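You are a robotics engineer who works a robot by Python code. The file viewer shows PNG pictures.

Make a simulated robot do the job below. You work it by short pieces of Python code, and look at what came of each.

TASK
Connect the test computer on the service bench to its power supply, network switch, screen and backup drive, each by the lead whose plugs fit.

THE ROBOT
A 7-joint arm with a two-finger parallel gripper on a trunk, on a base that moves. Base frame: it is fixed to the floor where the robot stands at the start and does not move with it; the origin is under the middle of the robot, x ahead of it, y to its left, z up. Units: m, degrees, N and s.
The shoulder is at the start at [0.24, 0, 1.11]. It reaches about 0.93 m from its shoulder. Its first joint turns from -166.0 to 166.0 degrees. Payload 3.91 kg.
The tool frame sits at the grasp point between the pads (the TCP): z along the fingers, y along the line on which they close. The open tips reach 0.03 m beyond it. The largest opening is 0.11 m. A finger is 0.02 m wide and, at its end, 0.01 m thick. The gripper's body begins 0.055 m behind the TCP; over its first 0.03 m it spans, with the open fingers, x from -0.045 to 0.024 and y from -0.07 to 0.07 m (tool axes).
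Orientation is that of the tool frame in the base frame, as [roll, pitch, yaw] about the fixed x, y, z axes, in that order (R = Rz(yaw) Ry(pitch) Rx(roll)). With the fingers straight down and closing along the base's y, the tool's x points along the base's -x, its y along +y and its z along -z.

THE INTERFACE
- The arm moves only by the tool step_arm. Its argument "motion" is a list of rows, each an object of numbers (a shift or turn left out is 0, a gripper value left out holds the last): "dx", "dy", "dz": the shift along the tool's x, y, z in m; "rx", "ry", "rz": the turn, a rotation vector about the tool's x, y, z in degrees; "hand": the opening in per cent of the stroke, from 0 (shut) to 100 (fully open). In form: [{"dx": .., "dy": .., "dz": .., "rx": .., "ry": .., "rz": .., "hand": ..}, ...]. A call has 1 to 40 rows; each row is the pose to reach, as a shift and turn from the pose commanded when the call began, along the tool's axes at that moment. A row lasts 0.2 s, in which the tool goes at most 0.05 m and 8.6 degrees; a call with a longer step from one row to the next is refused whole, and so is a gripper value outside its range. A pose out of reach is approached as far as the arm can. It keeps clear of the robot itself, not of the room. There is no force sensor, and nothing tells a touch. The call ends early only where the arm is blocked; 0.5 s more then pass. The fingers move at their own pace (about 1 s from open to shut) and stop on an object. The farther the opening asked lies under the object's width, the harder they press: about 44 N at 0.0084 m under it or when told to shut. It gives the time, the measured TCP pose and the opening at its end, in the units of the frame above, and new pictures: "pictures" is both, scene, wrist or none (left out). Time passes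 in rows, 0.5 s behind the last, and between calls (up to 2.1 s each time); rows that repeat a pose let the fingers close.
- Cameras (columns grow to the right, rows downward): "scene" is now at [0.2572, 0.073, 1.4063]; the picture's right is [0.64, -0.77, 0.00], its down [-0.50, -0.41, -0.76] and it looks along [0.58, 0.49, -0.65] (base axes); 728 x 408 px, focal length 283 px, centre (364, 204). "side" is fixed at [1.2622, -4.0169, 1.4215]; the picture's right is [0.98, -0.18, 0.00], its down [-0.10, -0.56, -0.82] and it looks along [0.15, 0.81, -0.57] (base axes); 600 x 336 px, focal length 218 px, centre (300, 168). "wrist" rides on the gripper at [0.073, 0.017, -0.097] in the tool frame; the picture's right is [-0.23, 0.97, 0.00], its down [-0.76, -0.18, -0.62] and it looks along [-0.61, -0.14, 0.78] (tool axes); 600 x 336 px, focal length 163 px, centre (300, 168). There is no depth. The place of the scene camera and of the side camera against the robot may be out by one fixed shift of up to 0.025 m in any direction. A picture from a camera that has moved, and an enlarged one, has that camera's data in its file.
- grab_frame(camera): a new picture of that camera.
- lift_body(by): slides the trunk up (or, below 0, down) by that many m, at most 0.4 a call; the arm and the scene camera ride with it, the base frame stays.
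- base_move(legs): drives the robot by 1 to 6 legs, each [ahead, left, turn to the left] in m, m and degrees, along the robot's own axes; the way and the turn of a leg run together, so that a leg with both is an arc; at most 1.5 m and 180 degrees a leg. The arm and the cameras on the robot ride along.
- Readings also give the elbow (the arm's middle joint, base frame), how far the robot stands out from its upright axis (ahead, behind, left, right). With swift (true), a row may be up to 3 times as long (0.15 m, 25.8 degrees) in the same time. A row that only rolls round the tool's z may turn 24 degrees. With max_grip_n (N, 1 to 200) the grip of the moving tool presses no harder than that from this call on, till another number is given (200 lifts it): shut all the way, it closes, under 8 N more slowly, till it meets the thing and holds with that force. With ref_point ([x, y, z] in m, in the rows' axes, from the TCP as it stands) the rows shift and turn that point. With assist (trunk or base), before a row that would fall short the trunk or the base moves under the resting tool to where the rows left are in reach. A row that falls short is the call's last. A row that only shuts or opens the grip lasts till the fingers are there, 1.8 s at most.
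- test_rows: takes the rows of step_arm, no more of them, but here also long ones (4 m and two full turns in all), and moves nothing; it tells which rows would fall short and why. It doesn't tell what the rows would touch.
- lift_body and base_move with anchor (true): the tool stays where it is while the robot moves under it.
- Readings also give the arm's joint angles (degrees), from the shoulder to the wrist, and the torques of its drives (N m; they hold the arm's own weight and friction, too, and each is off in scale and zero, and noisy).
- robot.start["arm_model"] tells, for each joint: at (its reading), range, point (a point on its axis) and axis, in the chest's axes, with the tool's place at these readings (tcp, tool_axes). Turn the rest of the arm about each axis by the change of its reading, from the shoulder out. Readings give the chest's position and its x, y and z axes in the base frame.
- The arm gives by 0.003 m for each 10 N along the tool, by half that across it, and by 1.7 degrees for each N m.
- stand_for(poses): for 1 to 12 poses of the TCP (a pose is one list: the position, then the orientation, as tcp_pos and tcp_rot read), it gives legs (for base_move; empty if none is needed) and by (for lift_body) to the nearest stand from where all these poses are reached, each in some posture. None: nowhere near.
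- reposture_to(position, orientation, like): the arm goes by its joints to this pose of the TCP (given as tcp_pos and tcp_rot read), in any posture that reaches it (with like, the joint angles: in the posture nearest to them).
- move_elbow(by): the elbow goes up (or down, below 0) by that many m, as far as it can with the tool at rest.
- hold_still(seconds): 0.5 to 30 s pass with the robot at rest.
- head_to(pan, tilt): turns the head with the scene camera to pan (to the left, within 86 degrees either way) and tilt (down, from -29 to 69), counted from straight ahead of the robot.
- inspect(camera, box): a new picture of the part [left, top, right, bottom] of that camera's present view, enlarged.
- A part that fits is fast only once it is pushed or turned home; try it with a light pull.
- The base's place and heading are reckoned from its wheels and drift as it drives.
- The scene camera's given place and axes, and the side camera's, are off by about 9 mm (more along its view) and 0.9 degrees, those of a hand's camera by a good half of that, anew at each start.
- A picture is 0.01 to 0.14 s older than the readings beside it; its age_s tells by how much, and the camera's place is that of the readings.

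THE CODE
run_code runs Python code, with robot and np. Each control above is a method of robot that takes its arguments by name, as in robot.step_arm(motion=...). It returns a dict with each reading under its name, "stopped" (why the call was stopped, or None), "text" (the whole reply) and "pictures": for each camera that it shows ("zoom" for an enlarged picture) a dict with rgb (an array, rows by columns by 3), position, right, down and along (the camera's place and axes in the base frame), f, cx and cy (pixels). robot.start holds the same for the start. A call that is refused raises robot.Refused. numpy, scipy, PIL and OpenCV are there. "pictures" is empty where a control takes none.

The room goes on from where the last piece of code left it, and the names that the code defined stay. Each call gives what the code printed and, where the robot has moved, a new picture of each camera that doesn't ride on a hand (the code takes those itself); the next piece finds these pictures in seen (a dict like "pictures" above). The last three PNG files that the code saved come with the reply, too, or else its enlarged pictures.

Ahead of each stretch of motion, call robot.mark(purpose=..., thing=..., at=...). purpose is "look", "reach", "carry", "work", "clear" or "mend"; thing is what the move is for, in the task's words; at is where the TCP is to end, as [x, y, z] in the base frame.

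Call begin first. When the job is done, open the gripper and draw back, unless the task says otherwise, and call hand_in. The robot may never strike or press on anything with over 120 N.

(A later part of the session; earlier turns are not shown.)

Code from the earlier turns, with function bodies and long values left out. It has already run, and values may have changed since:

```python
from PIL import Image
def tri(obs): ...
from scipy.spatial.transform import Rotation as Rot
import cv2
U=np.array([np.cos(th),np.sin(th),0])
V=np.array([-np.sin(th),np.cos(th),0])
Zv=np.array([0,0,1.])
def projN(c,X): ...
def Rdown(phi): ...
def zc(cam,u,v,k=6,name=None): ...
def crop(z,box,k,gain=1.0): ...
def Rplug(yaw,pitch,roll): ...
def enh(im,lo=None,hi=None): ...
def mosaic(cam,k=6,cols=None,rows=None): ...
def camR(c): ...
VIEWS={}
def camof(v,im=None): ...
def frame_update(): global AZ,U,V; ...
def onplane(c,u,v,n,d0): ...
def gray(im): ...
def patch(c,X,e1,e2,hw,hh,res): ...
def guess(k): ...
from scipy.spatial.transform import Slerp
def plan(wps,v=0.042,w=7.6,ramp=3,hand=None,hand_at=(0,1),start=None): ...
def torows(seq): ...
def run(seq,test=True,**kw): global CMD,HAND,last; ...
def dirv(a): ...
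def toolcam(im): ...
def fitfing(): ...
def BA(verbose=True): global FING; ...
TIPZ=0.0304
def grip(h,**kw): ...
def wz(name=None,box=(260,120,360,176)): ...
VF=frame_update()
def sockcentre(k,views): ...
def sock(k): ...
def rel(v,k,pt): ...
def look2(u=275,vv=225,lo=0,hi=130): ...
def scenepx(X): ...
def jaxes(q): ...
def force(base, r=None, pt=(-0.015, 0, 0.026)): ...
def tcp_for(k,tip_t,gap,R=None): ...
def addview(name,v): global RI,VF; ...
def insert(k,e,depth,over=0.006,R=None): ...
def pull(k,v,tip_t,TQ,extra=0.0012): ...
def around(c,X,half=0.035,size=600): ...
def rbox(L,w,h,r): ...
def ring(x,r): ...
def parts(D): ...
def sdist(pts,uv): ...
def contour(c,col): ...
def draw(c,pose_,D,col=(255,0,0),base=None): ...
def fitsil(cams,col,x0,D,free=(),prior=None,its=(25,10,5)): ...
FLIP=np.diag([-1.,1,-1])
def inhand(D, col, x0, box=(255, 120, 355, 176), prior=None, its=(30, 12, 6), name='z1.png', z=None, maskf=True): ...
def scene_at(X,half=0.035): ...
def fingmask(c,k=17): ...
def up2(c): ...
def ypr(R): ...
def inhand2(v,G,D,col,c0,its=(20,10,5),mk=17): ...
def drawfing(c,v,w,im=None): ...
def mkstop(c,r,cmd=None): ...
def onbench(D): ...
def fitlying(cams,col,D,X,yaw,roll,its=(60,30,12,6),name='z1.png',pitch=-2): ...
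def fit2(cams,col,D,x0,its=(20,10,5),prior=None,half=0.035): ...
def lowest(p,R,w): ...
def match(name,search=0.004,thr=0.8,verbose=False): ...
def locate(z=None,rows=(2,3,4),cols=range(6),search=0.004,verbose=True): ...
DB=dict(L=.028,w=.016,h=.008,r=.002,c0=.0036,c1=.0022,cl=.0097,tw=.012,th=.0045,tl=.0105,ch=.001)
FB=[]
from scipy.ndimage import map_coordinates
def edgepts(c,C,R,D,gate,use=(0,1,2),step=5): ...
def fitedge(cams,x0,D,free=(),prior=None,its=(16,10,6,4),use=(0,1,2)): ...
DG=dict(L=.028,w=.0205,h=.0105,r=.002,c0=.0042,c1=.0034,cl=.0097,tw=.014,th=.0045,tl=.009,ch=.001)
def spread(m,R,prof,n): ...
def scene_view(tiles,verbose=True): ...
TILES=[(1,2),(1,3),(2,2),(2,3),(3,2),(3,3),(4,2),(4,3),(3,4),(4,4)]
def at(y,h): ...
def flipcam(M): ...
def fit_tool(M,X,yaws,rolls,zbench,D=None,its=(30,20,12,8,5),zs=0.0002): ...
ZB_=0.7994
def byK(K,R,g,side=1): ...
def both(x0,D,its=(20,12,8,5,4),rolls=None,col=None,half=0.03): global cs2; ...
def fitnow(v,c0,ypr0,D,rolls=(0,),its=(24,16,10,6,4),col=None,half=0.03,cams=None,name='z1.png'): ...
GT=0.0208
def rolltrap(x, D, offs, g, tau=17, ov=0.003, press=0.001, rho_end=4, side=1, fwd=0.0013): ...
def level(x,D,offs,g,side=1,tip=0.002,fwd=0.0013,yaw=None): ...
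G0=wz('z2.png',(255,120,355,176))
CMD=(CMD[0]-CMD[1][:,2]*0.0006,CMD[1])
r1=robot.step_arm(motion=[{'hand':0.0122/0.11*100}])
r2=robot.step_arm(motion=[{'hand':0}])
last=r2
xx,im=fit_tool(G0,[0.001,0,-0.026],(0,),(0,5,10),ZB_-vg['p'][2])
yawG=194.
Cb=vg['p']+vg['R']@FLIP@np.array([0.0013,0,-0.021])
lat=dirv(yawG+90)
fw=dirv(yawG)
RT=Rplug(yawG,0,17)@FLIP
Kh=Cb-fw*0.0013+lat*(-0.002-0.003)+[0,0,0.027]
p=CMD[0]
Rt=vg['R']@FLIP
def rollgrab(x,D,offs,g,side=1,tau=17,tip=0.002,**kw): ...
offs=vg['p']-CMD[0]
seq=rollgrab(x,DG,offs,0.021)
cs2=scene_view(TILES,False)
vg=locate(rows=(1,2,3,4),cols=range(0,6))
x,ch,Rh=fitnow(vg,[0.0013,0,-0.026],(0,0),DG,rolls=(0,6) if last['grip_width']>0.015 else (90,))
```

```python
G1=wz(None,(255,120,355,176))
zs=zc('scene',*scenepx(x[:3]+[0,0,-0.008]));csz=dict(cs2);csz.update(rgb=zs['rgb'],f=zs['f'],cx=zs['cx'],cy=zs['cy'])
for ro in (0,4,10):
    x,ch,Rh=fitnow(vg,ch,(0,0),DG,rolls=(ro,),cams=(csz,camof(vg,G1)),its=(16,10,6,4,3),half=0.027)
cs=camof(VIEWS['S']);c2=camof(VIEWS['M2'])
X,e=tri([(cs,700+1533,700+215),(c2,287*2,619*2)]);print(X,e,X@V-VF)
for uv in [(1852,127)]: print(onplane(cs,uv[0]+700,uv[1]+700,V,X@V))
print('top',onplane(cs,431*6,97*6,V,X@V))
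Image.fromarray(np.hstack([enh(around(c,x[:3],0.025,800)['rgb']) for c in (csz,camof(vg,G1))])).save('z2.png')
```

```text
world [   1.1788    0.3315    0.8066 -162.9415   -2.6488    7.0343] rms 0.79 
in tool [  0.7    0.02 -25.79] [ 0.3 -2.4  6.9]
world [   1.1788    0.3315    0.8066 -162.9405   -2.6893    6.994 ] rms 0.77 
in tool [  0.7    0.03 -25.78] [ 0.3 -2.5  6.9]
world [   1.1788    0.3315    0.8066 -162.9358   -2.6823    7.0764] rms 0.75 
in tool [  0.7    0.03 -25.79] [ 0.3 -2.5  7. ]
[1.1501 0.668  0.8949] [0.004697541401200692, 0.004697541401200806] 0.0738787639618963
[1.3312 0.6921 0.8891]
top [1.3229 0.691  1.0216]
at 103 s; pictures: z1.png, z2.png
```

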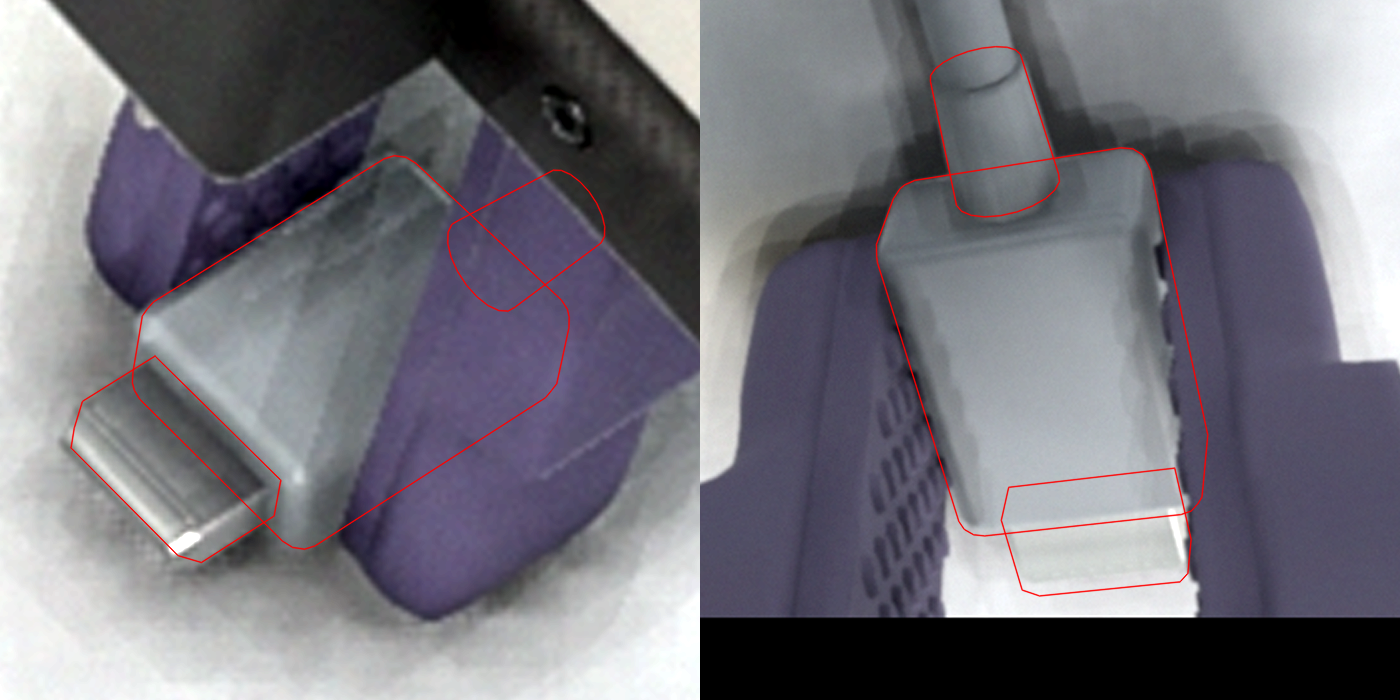

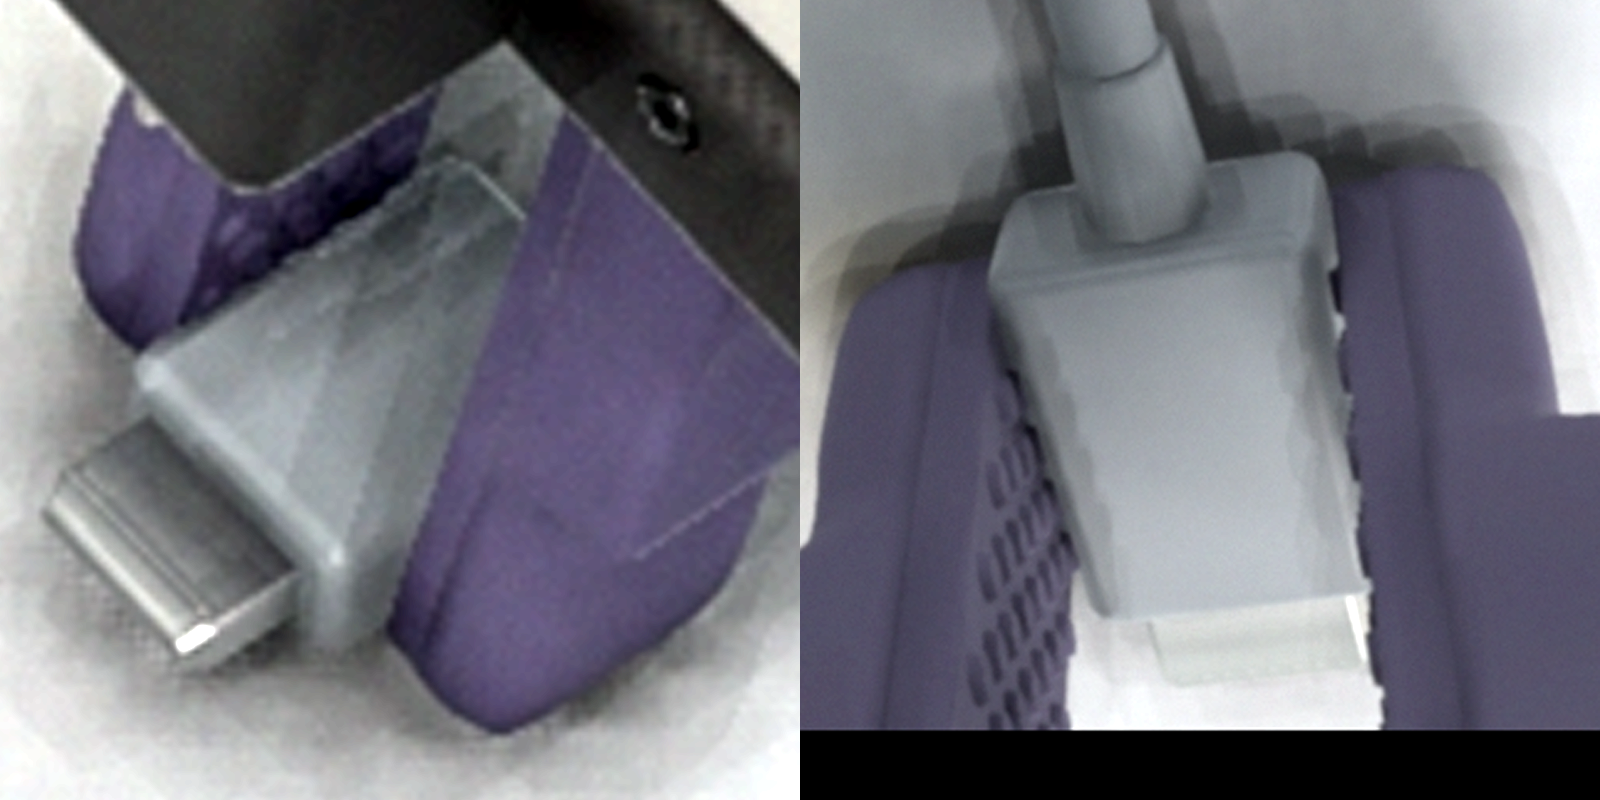

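```python
cc=around(camof(vg,G1),x[:3],0.025,800);Rt=vg['R']@FLIP
n_=Rt[:,0];d0=(vg['p']+Rt@np.array([0.0007+0.0134,0,0]))@n_
a,b=[Rt.T@(onplane(cc,u-800,v_,n_,d0)-vg['p']) for u,v_ in[(1125,616.5),(1340,593)]];print(a,b,np.degrees(np.arctan2(b[2]-a[2],b[1]-a[1])))
ch=np.array([0.0008,0,-0.0262]);Rh=Rplug(0,0,7.2)
def goal(k,ch,Rh,D,gap):
    Rt=Rplug(AZ,0,0)@Rh.T;tip=ch+Rh@np.array([D['L']/2+D['tl'],0,0])
    return sock(k)-V*gap-Rt@tip,Rt@FLIP,FLIP@tip
pre,Rg,tip_t=goal('sc',ch,Rh,DG,0.004);pre=pre+U*0.0007-Zv*0.0003;print(pre)
p=CMD[0];R=CMD[1];sl=Slerp([0,1],Rot.from_matrix([R,Rg]))
robot.mark(purpose='carry',thing='screen lead plug to the screen',at=pre.tolist())
run(plan([(p+[0,0.006,0.03],sl(.07).as_matrix()),(np.array([1.205,0.44,0.895]),sl(.5).as_matrix()),(pre-V*0.035+[0,0,0.008],sl(.95).as_matrix()),(pre,Rg)],v=0.03,w=7.5))
TQ0=np.array(last['joint torques'])
v=locate();print(rel(v,'sc',tip_t)*1e3)
G2=wz(None,(255,120,355,176))
Image.fromarray(np.hstack([enh(crop(g_,[180,40,420,336],3)) for g_ in (G1,G2)])).save('z2.png')
G3,_=look2(*scenepx(sock('sc')-0.015*V),hi=150)
```

```text
[ 0.0141 -0.008  -0.0227] [ 0.0141  0.0062 -0.0211] 6.281254726713565
[1.2427 0.5775 0.8609]
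t 106.5 tcp [1.2426 0.5775 0.8606] err mm [-0.1  0.  -0.3] deg [0.1  0.01 0.22] grip 0.0191 q [28.3, 85.9, -92.6, 63.9, 80.4, -85.6, -0.8] elbow [1.2268, 0.212, 1.0908] tq [0.85, 22.0, 8.49, 0.88, -0.1, 0.13, 0.01] chest [0.8898, -0.0956, 1.1185]
locate n 7 rms 0.59 p-cmd UVZ mm [-0.72 -0.27  0.06] rot UVZ [0.14 0.3  0.29]
[-0.2719 -4.1935 -0.2013]
at 107 s; pictures: scene, side, z2.png, z1.png
```

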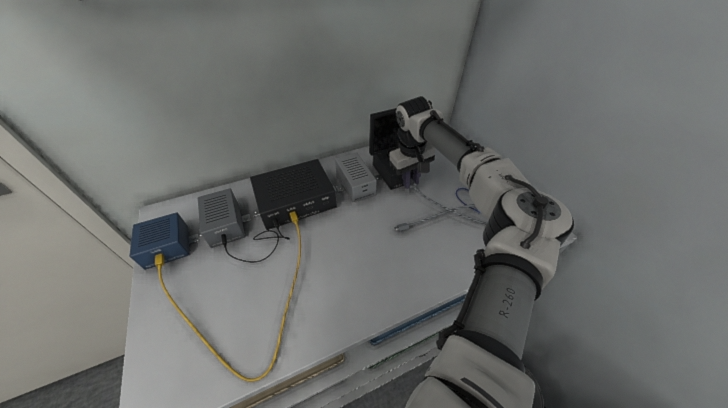

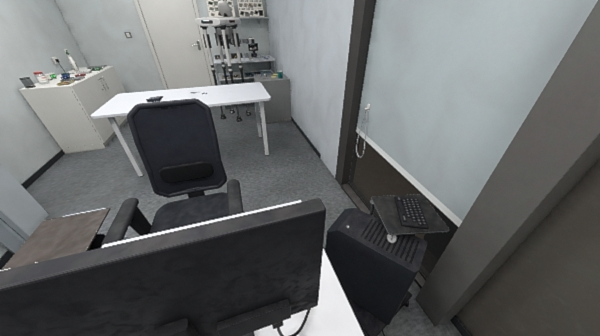

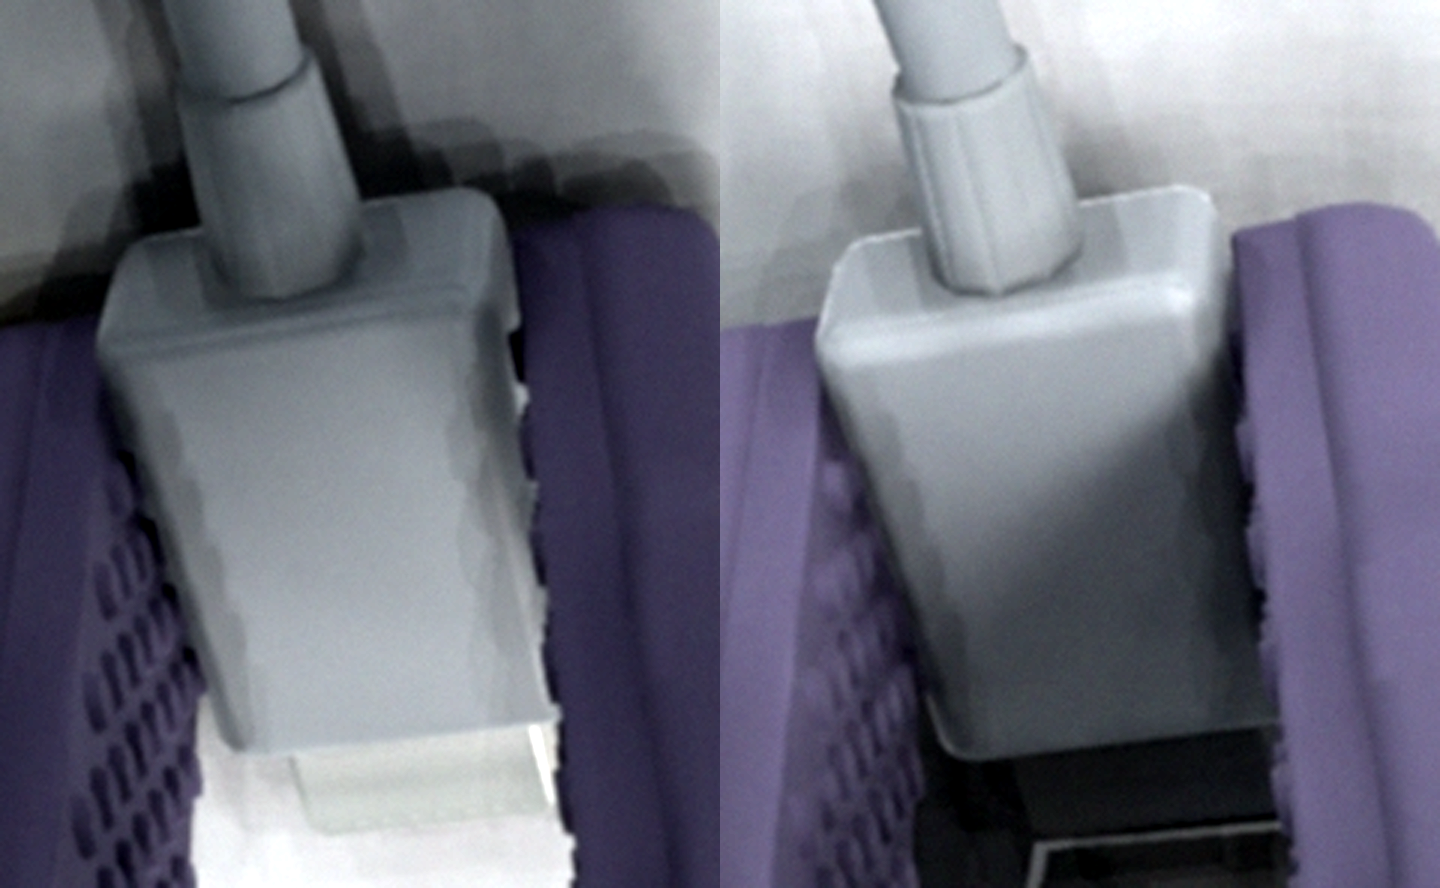

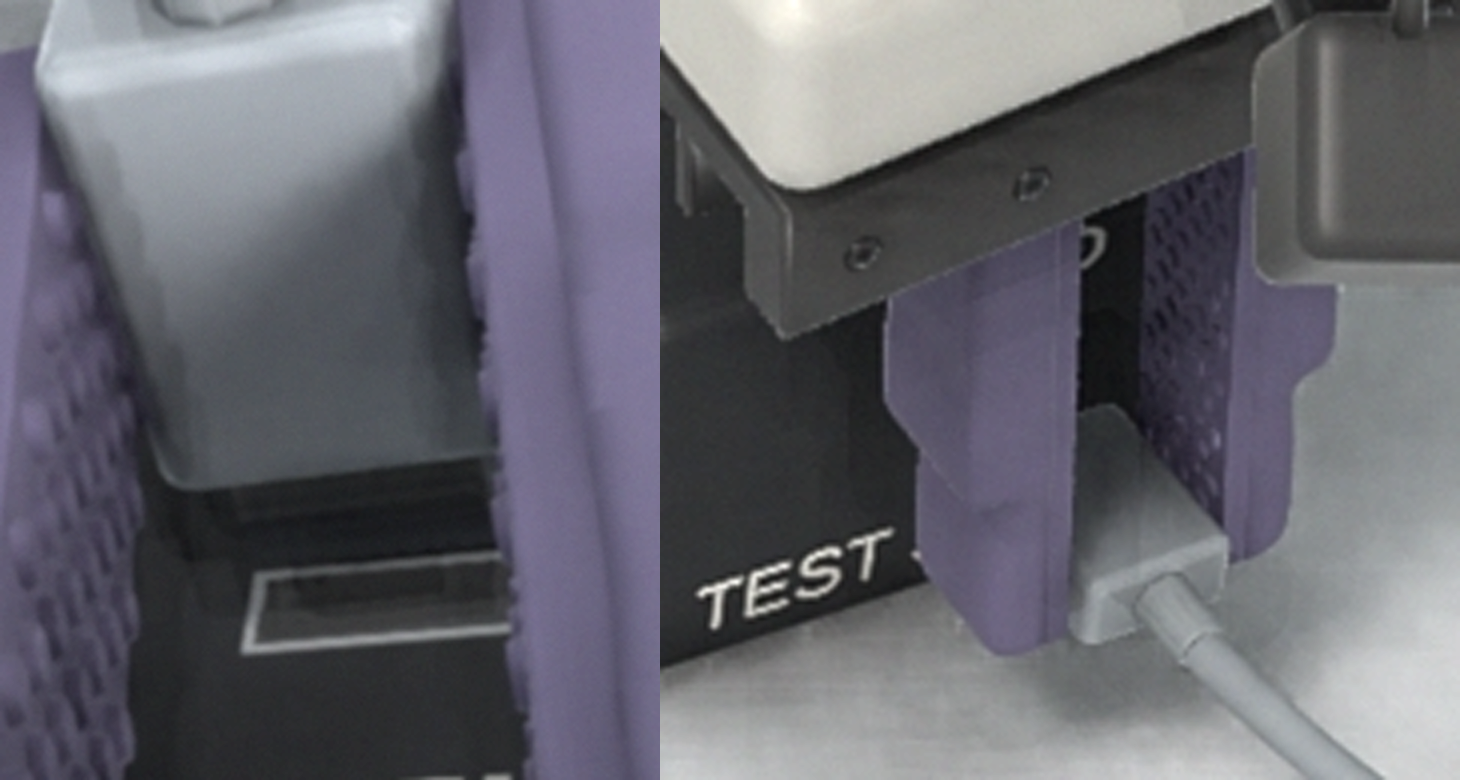

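```python
def front_edge(G,ch,Rh,D,yr=(-0.0065,0.005)):
    # roll in the hand from the body's front top edge (wrist picture)
    c=flipcam(G);im=cv2.GaussianBlur(G['rgb'].astype(np.float32),(0,0),0.8).mean(2);out=[]
    r=D['r'];e=np.array([D['L']/2-r+r*0.8,0,D['h']/2-r+r*0.6])
    for y in np.linspace(*yr,25):
        dz=np.linspace(-0.0012,0.0012,49);P=ch+(e+np.stack([0*dz,0*dz+y,dz],1))@Rh.T;uv=projN(c,P)-.5
        pr=map_coordinates(im,[uv[:,1],uv[:,0]],order=1);g=np.abs(np.gradient(pr));w=np.clip(g-0.6*g.max(),0,None);out.append((y,(w*dz).sum()/w.sum()))
    o=np.array(out);k=np.polyfit(o[:,0],o[:,1],1);return np.degrees(k[0]),k[1]*1e3,np.std(o[:,1]-np.polyval(k,o[:,0]))*1e3
print(front_edge(G1,ch,Rh,DG),front_edge(G2,ch,Rh,DG))
cs2=scene_view(TILES,False)
zs=zc('scene',*scenepx(sock('sc')-0.025*V));csz=dict(cs2);csz.update(rgb=zs['rgb'],f=zs['f'],cx=zs['cx'],cy=zs['cy'])
x,ch2,Rh2=fitnow(v,ch,(0,0),DG,rolls=(7,),cams=(csz,camof(v,wz(None,(255,126,355,182)))),its=(8,6,4,3),half=0.027)
```

```text
(np.float64(-1.1816566858306374), np.float64(-0.35595246509269646), np.float64(0.14444556102268274)) (np.float64(-2.3445973527534565), np.float64(-0.027389869828758146), np.float64(0.02578630523487434))
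world [ 1.2449  0.5784  0.8349 97.9899 -0.2629 -1.4605] rms 0.48 
in tool [  0.8    0.05 -26.19] [ 0.1 -0.1  5.4]
at 107 s; pictures: z1.png
```

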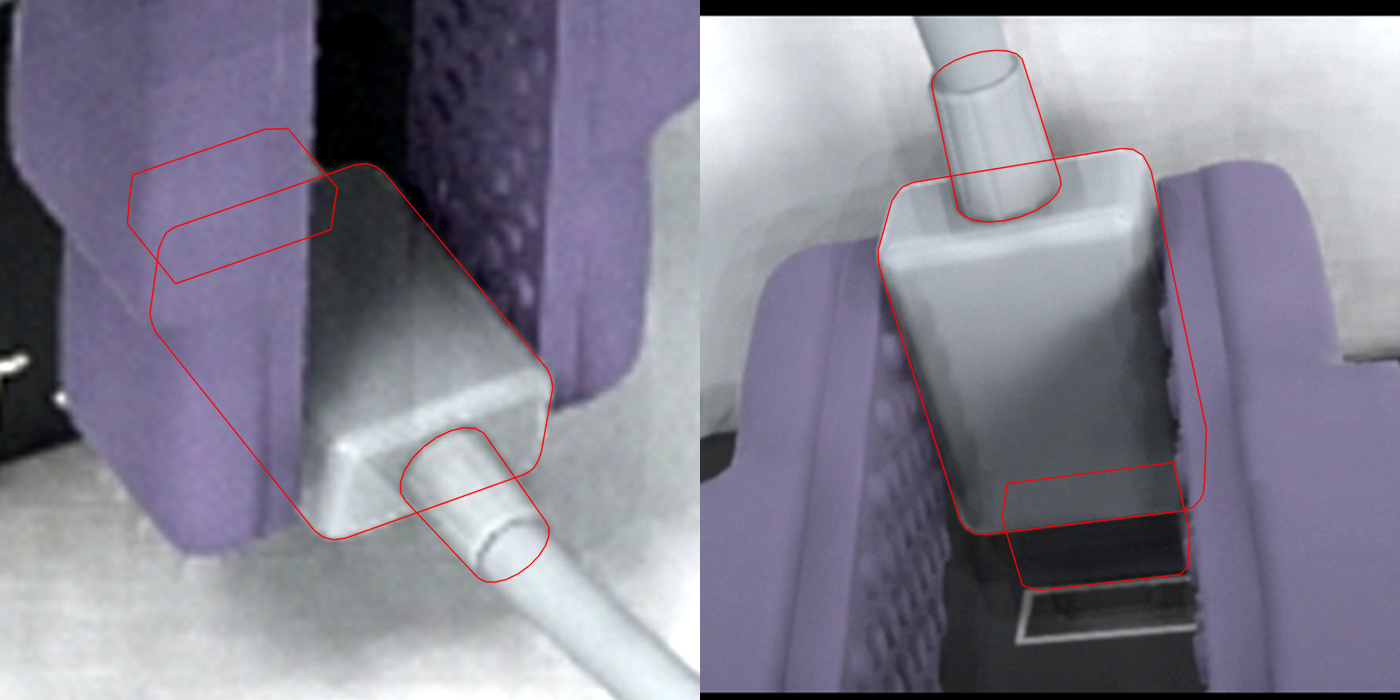

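```python
def insert2(k,v,ch,Rh,D,over=0.0075,extra=0.0004):
    dp=v['p']-CMD[0];dR=v['R']@CMD[1].T
    p1,Rg,tip_t=goal(k,ch,Rh,D,0.0018);Rc=dR.T@Rg
    return run(plan([(p1-dp,Rc),(p1-dp+V*(0.0018+D['tl']+extra+over),Rc)],v=0.0035,w=2,ramp=1)),tip_t
ch=np.array([0.0008,0.00003,-0.0262]);Rh=Rplug(0,0,5.2)
robot.mark(purpose='work',thing='screen lead plug into the screen',at=(CMD[0]+V*0.0135).tolist())
ok,tip_t=insert2('sc',v,ch,Rh,DG);print(force(TQ0))
v=locate();print(rel(v,'sc',tip_t)*1e3)
G3,_=look2(*scenepx(sock('sc')-0.015*V),hi=150)
```

```text
t 108.6 tcp [1.2433 0.5929 0.8607] err mm [ 2.5 -5.7 -0.5] deg [-0.98  0.08 -0.2 ] grip 0.019 q [23.9, 85.5, -91.5, 55.9, 81.7, -87.0, -4.1] elbow [1.2074, 0.2333, 1.0909] tq [-6.52, 24.79, 11.29, 1.39, -0.24, 3.78, 0.13] chest [0.8901, -0.097, 1.1184]
[ 1.6 16.  -0.2]
locate n 10 rms 0.64 p-cmd UVZ mm [-0.47 -7.16  0.11] rot UVZ [-1.06  0.32 -0.06]
[ 0.3798  9.4468 -0.4344]
at 109 s; pictures: scene, side, z1.png
```

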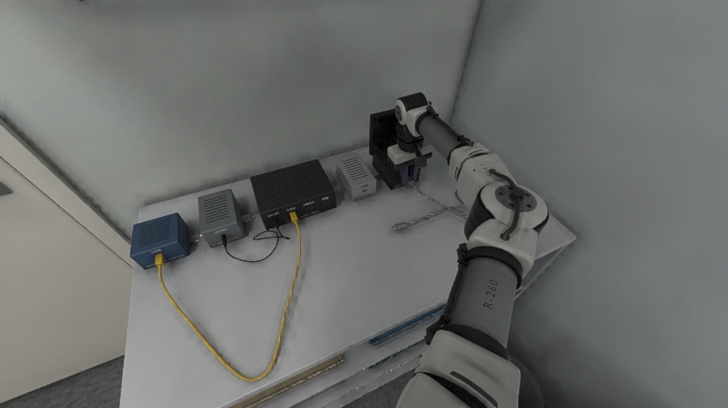

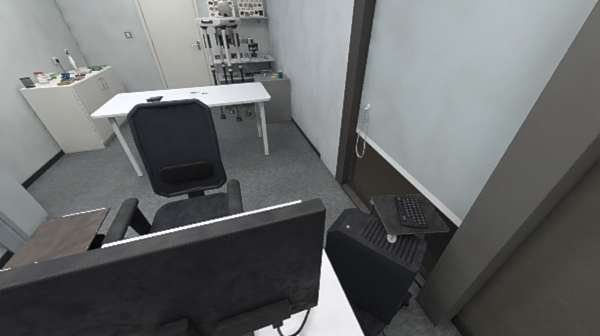

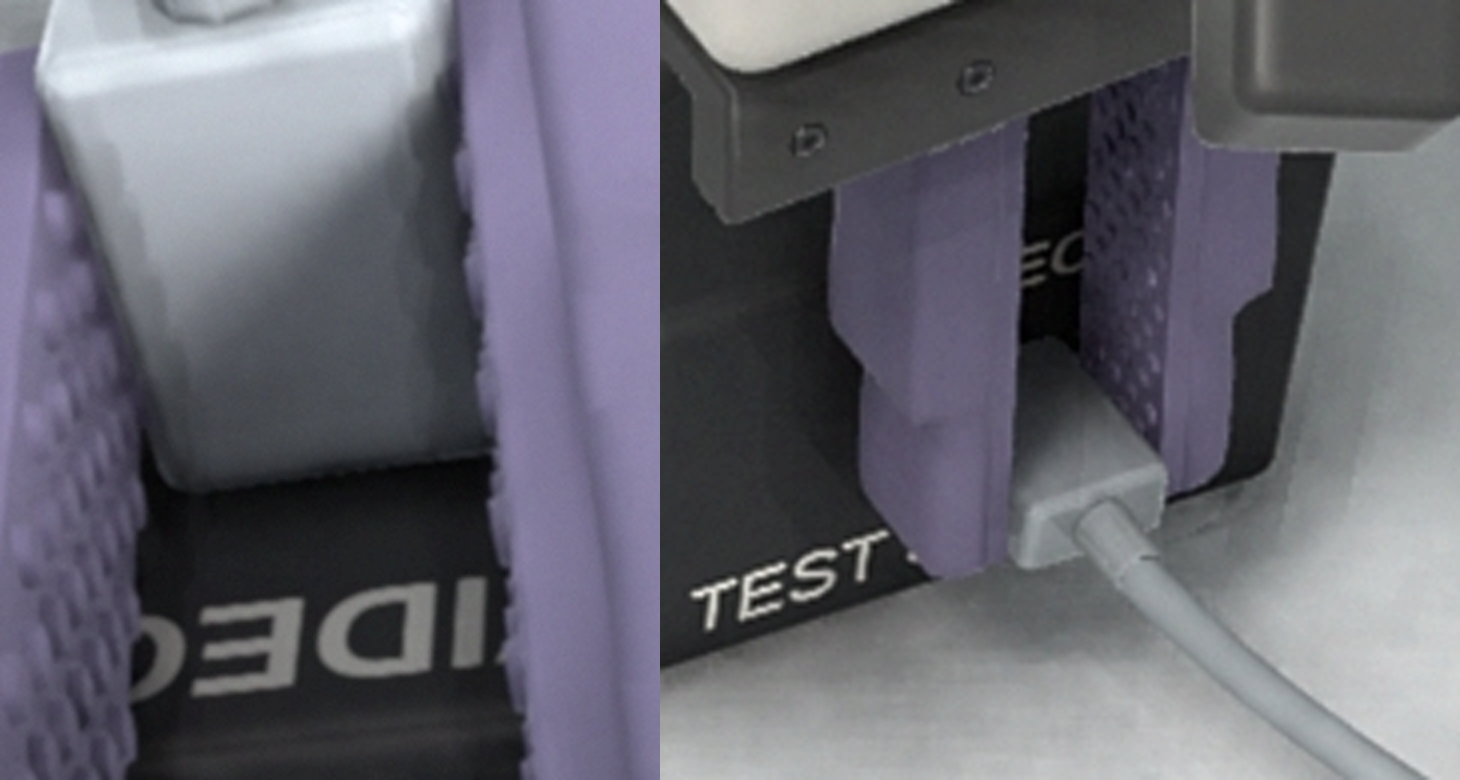

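```python
v=pull('sc',v,tip_t,TQ0,extra=0.0011)
cs2=scene_view(TILES)
Image.fromarray(enh(cs2['rgb'][950:1650,2200:3400])).save('z2.png')
Mw=mosaic('wrist',6,rows=(0,1,2,3))
Image.fromarray(cv2.resize(enh(Mw['rgb'][0:1344]),None,fx=.5,fy=.5,interpolation=cv2.INTER_AREA)).save('z1.png')
```

```text
t 109.5 tcp [1.2432 0.5924 0.8604] err mm [ 1.3  2.  -0.8] deg [ 0.16 -0.18 -0.09] grip 0.0189 q [25.4, 85.4, -91.3, 58.5, 81.0, -86.1, -2.9] elbow [1.216, 0.2329, 1.0912] tq [-0.88, 21.47, 8.15, 1.95, 0.61, -0.18, 0.01] chest [0.8903, -0.095, 1.1185]
force [-3.2 -1.2  0.1]
locate n 9 rms 0.74 p-cmd UVZ mm [-0.65  0.59 -0.25] rot UVZ [ 0.08 -0.1  -0.01]
before [ 0.3798  9.4468 -0.4344] after [ 0.3673  9.4673 -0.3152]
scene n 39 [-0.44  0.46  9.17] [ 0.012  0.    -0.018] rms 0.09
at 109 s; pictures: scene, side, z2.png, z1.png
```

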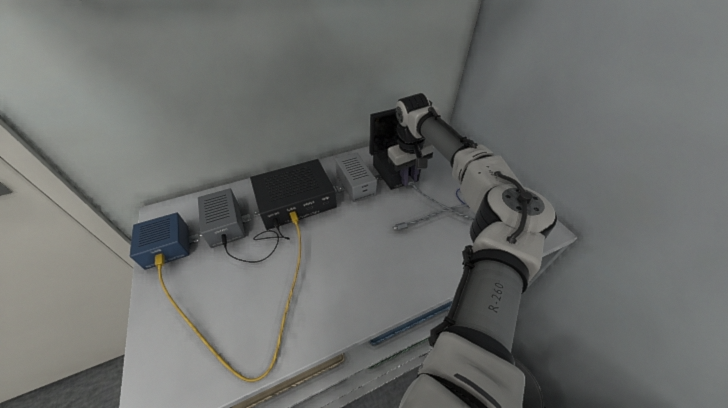

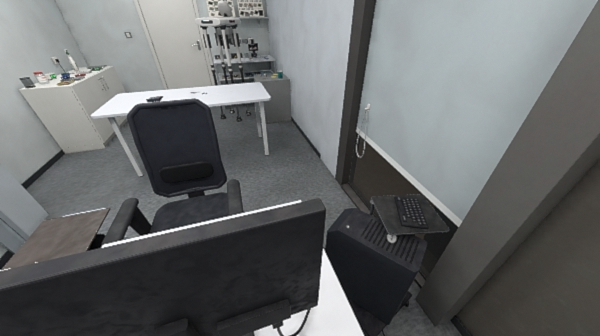

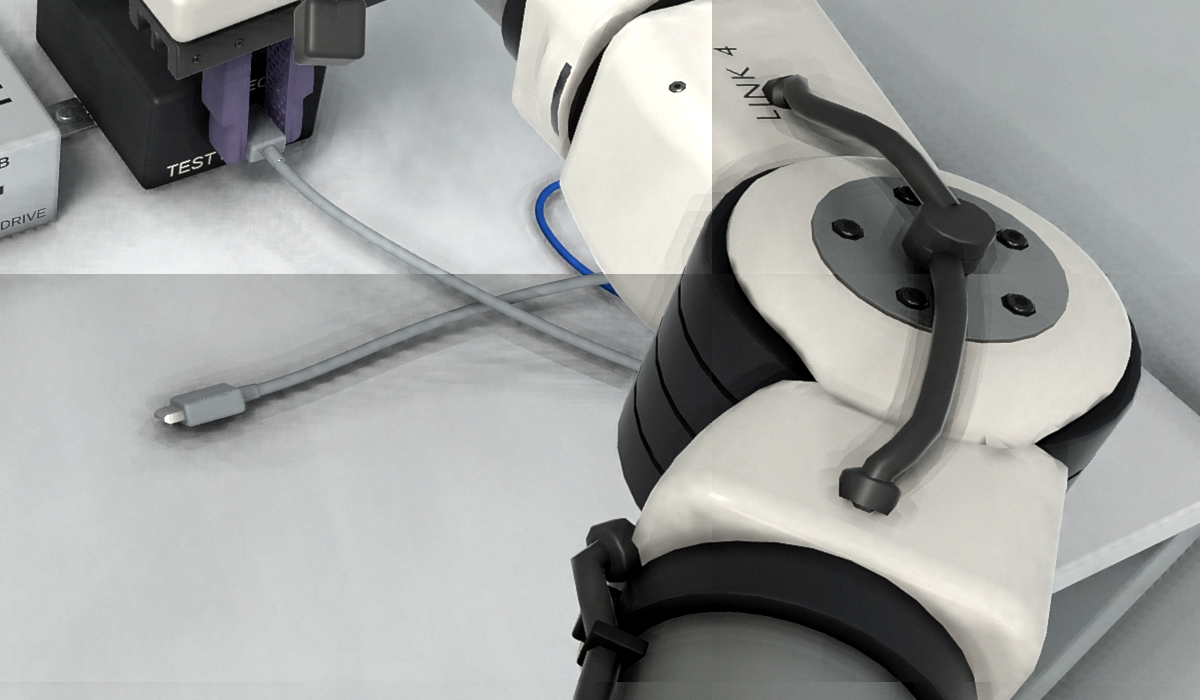

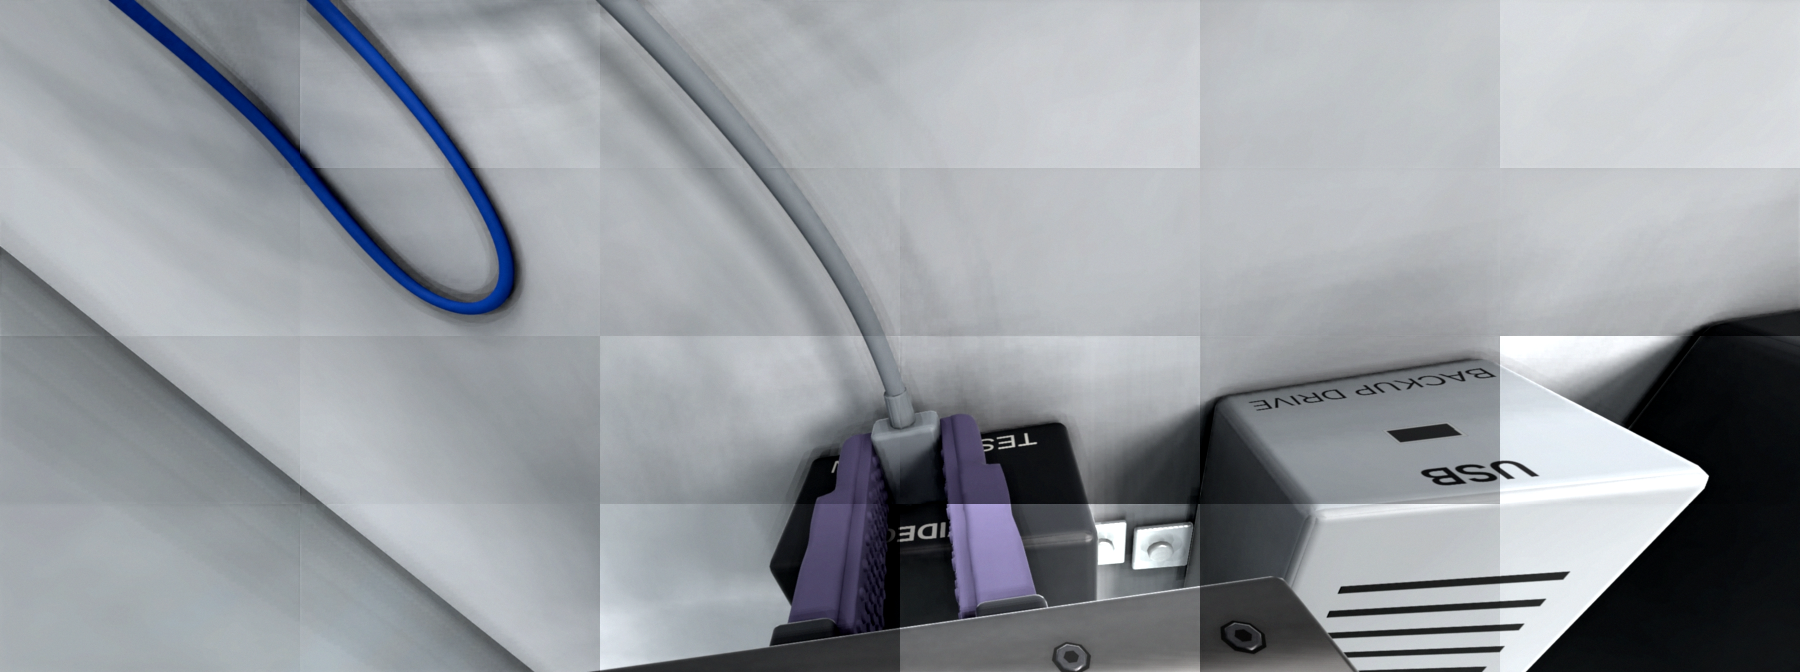

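```python
robot.mark(purpose='clear',thing='screen lead plug in the screen',at=(CMD[0]+[0,0,0.04]).tolist())
grip(28)
GB=0.0165
xb=FB[1][:6].copy();xb[2]=ZB_+0.008;xb[5]=90;yawB=xb[3]
RT=Rplug(yawB,0,15)@FLIP;lat=dirv(yawB+90)
Kh=xb[:3]-dirv(yawB)*0.0013+lat*(-0.004-0.0025);Kh[2]=ZB_+0.016+0.012
hov=byK(Kh,RT,GB);p=CMD[0];R0=CMD[1]
robot.mark(purpose='reach',thing='backup drive lead plug',at=hov.tolist())
seq=plan([(p-V*0.006+[0,0,0.035],R0),(np.array([1.33,0.50,0.935]),Rdown(30)),(hov+[-0.005,0.005,0.04],Rplug(yawB+8,0,13)@FLIP),(hov,RT)],v=0.04,w=8)
seq=[(a,b,(GB/0.11*100 if i>=8 else None)) for i,(a,b,h) in enumerate(seq)]
print(len(seq))
run(seq)
cs2=scene_view(TILES,False);vg=locate(rows=(0,1,2,3,4),cols=range(0,6))
Image.fromarray(cv2.resize(enh(vg['im']['rgb'][0:1344]),None,fx=.5,fy=.5,interpolation=cv2.INTER_AREA)).save('z2.png')
Rt=vg['R']@FLIP
x,ch,Rh=fitnow(vg,Rt.T@(xb[:3]-vg['p']),(0,0),DB,rolls=(75,),col='b',its=(40,20,10,5))
```

```text
t 110.2 tcp [1.2408 0.5909 0.8609] err mm [-1.1  0.5 -0.3] deg [-0.26 -0.03  0.01] grip 0.0311 q [25.2, 85.4, -91.3, 58.2, 81.2, -86.5, -3.0] elbow [1.211, 0.2313, 1.0912] tq [0.37, 22.63, 7.84, 0.5, 0.07, -0.01, -0.06] chest [0.89, -0.0957, 1.1191]
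24
t 115.6 tcp [1.4624 0.3478 0.8545] err mm [ 1.5  0.  -0.1] deg [-0.02  0.32  0.08] grip 0.0161 q [67.2, 81.2, -90.2, 83.1, 69.1, -80.2, 145.8] elbow [1.2993, -0.0136, 1.063] tq [0.56, 19.37, 9.37, 1.57, -0.21, 0.27, -0.02] chest [0.8897, -0.0959, 1.1224]
few features []
world [    1.4715     0.3505     0.8184 -2554.8929 -2446.1746    43.5743] rms 2.29 
in tool [  1.3    0.79 -37.7 ] [-22.7  75.2 -13.8]
at 116 s; pictures: scene, side, z2.png, z1.png
```

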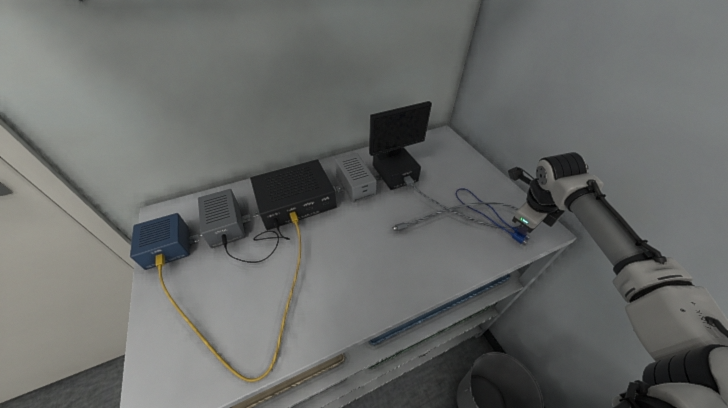

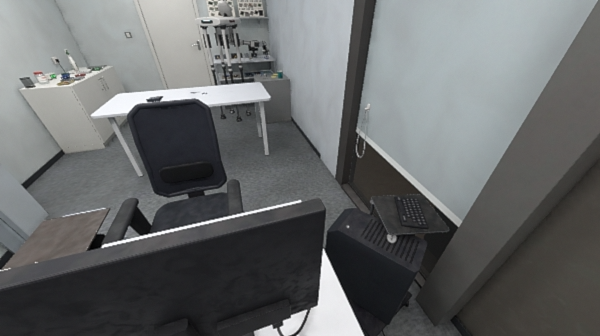

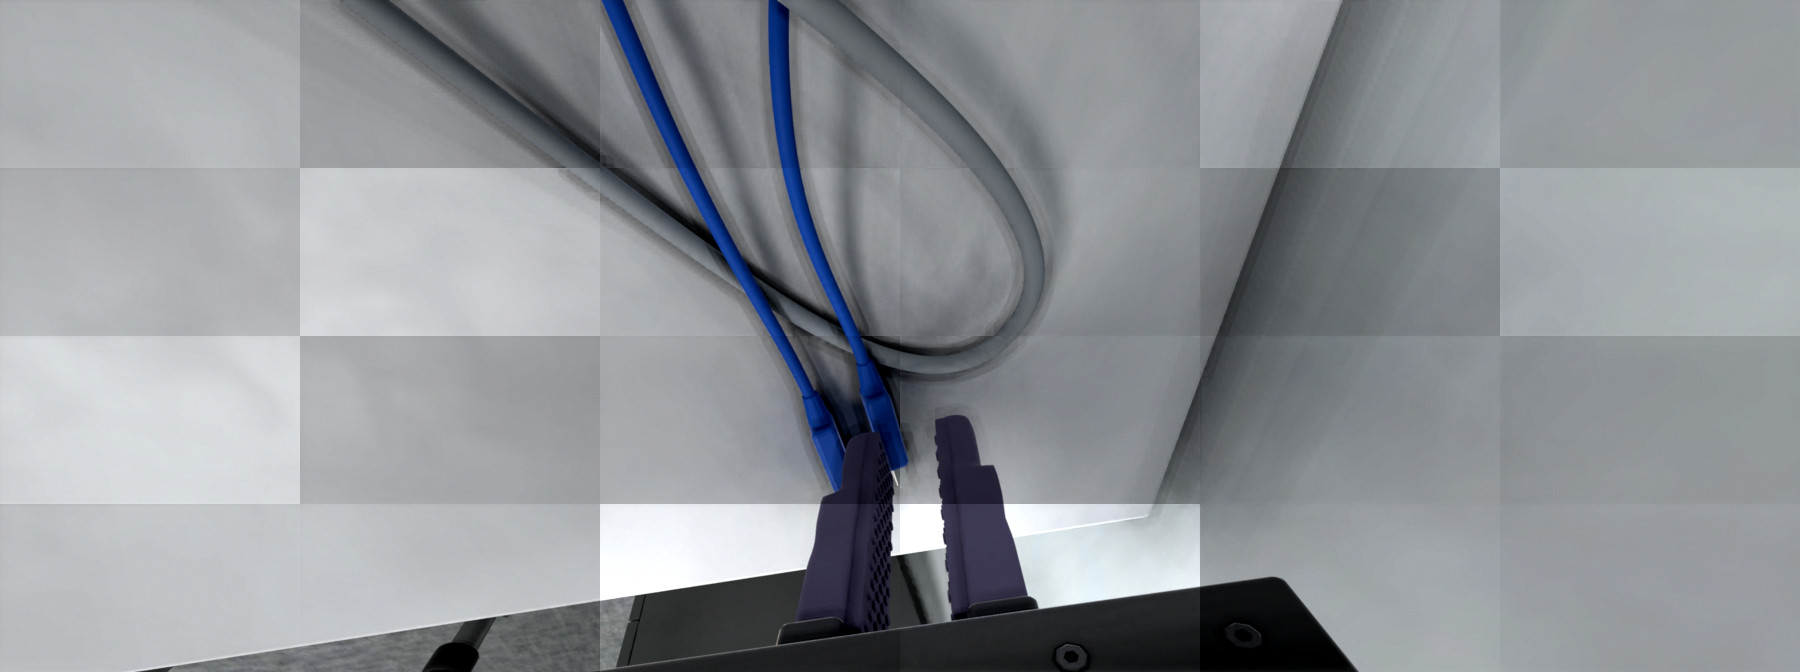

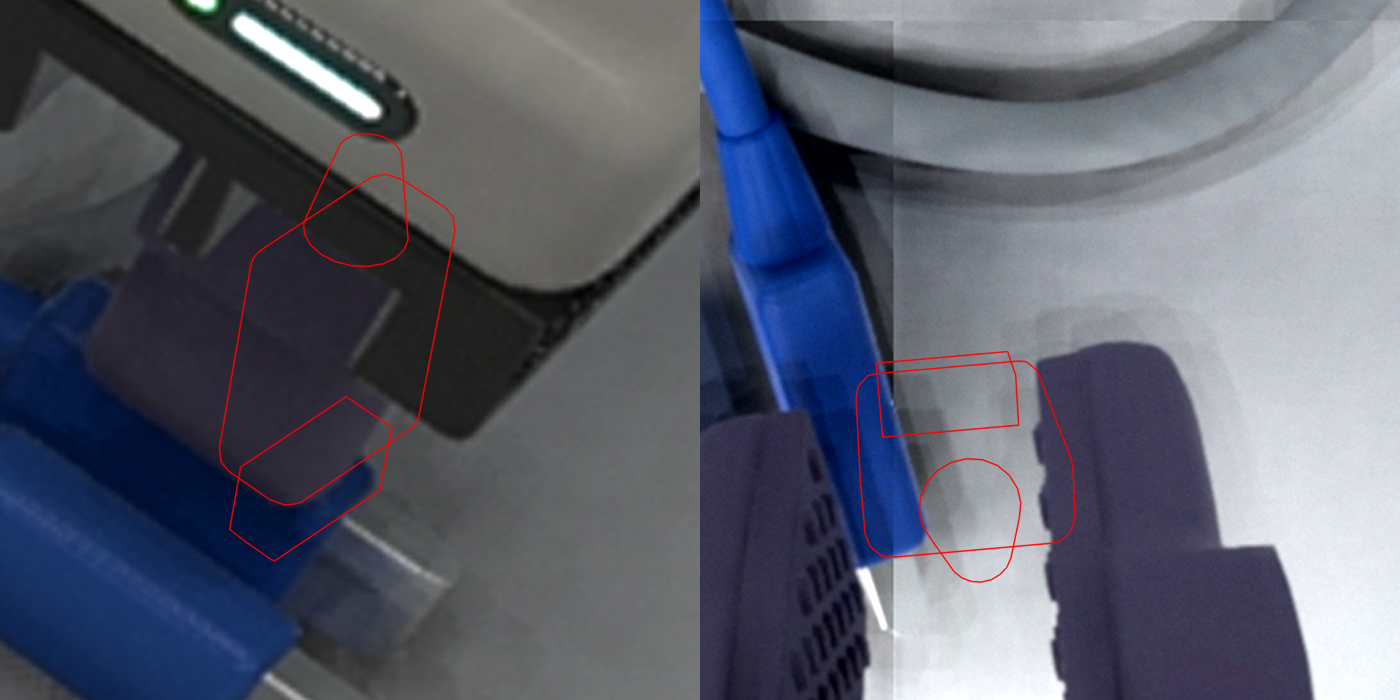

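```python
import inspect as _i, types
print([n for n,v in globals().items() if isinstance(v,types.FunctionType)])
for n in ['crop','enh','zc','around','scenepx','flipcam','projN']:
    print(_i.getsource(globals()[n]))
Wm=mosaic('wrist')
Image.fromarray(cv2.resize(Wm['rgb'],(1800,1008),interpolation=cv2.INTER_AREA)).save('a.png')
Sm=mosaic('scene')
Image.fromarray(cv2.resize(Sm['rgb'],(1820,1020),interpolation=cv2.INTER_AREA)).save('b.png')
```

```text
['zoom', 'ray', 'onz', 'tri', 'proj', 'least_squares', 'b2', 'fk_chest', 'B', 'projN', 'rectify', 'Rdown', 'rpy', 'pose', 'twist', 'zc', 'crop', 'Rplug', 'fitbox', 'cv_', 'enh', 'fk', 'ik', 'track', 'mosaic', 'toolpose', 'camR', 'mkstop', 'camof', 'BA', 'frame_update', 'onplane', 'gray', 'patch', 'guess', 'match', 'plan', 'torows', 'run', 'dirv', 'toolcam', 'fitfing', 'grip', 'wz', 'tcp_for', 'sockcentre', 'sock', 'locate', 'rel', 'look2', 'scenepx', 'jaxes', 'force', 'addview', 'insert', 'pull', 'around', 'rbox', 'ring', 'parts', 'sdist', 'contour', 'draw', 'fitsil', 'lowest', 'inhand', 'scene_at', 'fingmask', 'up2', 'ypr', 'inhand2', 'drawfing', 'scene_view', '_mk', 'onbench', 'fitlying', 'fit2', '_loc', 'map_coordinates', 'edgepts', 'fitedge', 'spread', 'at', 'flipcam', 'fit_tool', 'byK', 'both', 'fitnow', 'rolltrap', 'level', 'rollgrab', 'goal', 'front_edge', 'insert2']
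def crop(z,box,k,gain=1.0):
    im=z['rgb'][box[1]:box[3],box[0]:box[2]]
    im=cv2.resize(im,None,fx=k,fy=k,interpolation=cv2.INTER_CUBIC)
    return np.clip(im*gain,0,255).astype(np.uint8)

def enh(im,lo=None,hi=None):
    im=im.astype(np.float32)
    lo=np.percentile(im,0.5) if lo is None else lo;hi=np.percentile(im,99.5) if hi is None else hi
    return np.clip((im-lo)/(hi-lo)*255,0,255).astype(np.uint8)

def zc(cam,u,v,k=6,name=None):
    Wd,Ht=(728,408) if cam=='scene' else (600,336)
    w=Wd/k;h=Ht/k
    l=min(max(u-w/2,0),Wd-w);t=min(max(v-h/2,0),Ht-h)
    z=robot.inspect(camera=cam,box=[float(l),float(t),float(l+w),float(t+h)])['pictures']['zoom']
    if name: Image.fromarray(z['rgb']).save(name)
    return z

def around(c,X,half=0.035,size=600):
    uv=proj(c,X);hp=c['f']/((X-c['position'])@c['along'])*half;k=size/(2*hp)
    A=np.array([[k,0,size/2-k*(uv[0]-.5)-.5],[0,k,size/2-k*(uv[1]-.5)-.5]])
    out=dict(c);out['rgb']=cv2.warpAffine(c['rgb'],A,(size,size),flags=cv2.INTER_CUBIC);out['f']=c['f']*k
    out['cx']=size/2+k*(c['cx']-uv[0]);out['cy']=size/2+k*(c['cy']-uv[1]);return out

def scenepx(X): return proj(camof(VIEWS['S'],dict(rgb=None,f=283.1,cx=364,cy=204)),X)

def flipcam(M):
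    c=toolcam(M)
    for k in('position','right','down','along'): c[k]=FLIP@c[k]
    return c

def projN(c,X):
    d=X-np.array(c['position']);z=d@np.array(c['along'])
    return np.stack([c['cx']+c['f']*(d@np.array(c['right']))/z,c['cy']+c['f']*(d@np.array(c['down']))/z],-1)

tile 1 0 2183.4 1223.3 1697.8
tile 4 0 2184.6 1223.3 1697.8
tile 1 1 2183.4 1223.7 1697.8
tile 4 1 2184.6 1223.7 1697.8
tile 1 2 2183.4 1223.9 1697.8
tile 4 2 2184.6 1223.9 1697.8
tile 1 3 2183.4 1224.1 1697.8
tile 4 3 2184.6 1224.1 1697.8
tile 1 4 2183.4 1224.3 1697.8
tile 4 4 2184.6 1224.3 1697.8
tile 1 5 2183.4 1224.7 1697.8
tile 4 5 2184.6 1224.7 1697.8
at 116 s; pictures: a.png, b.png
```

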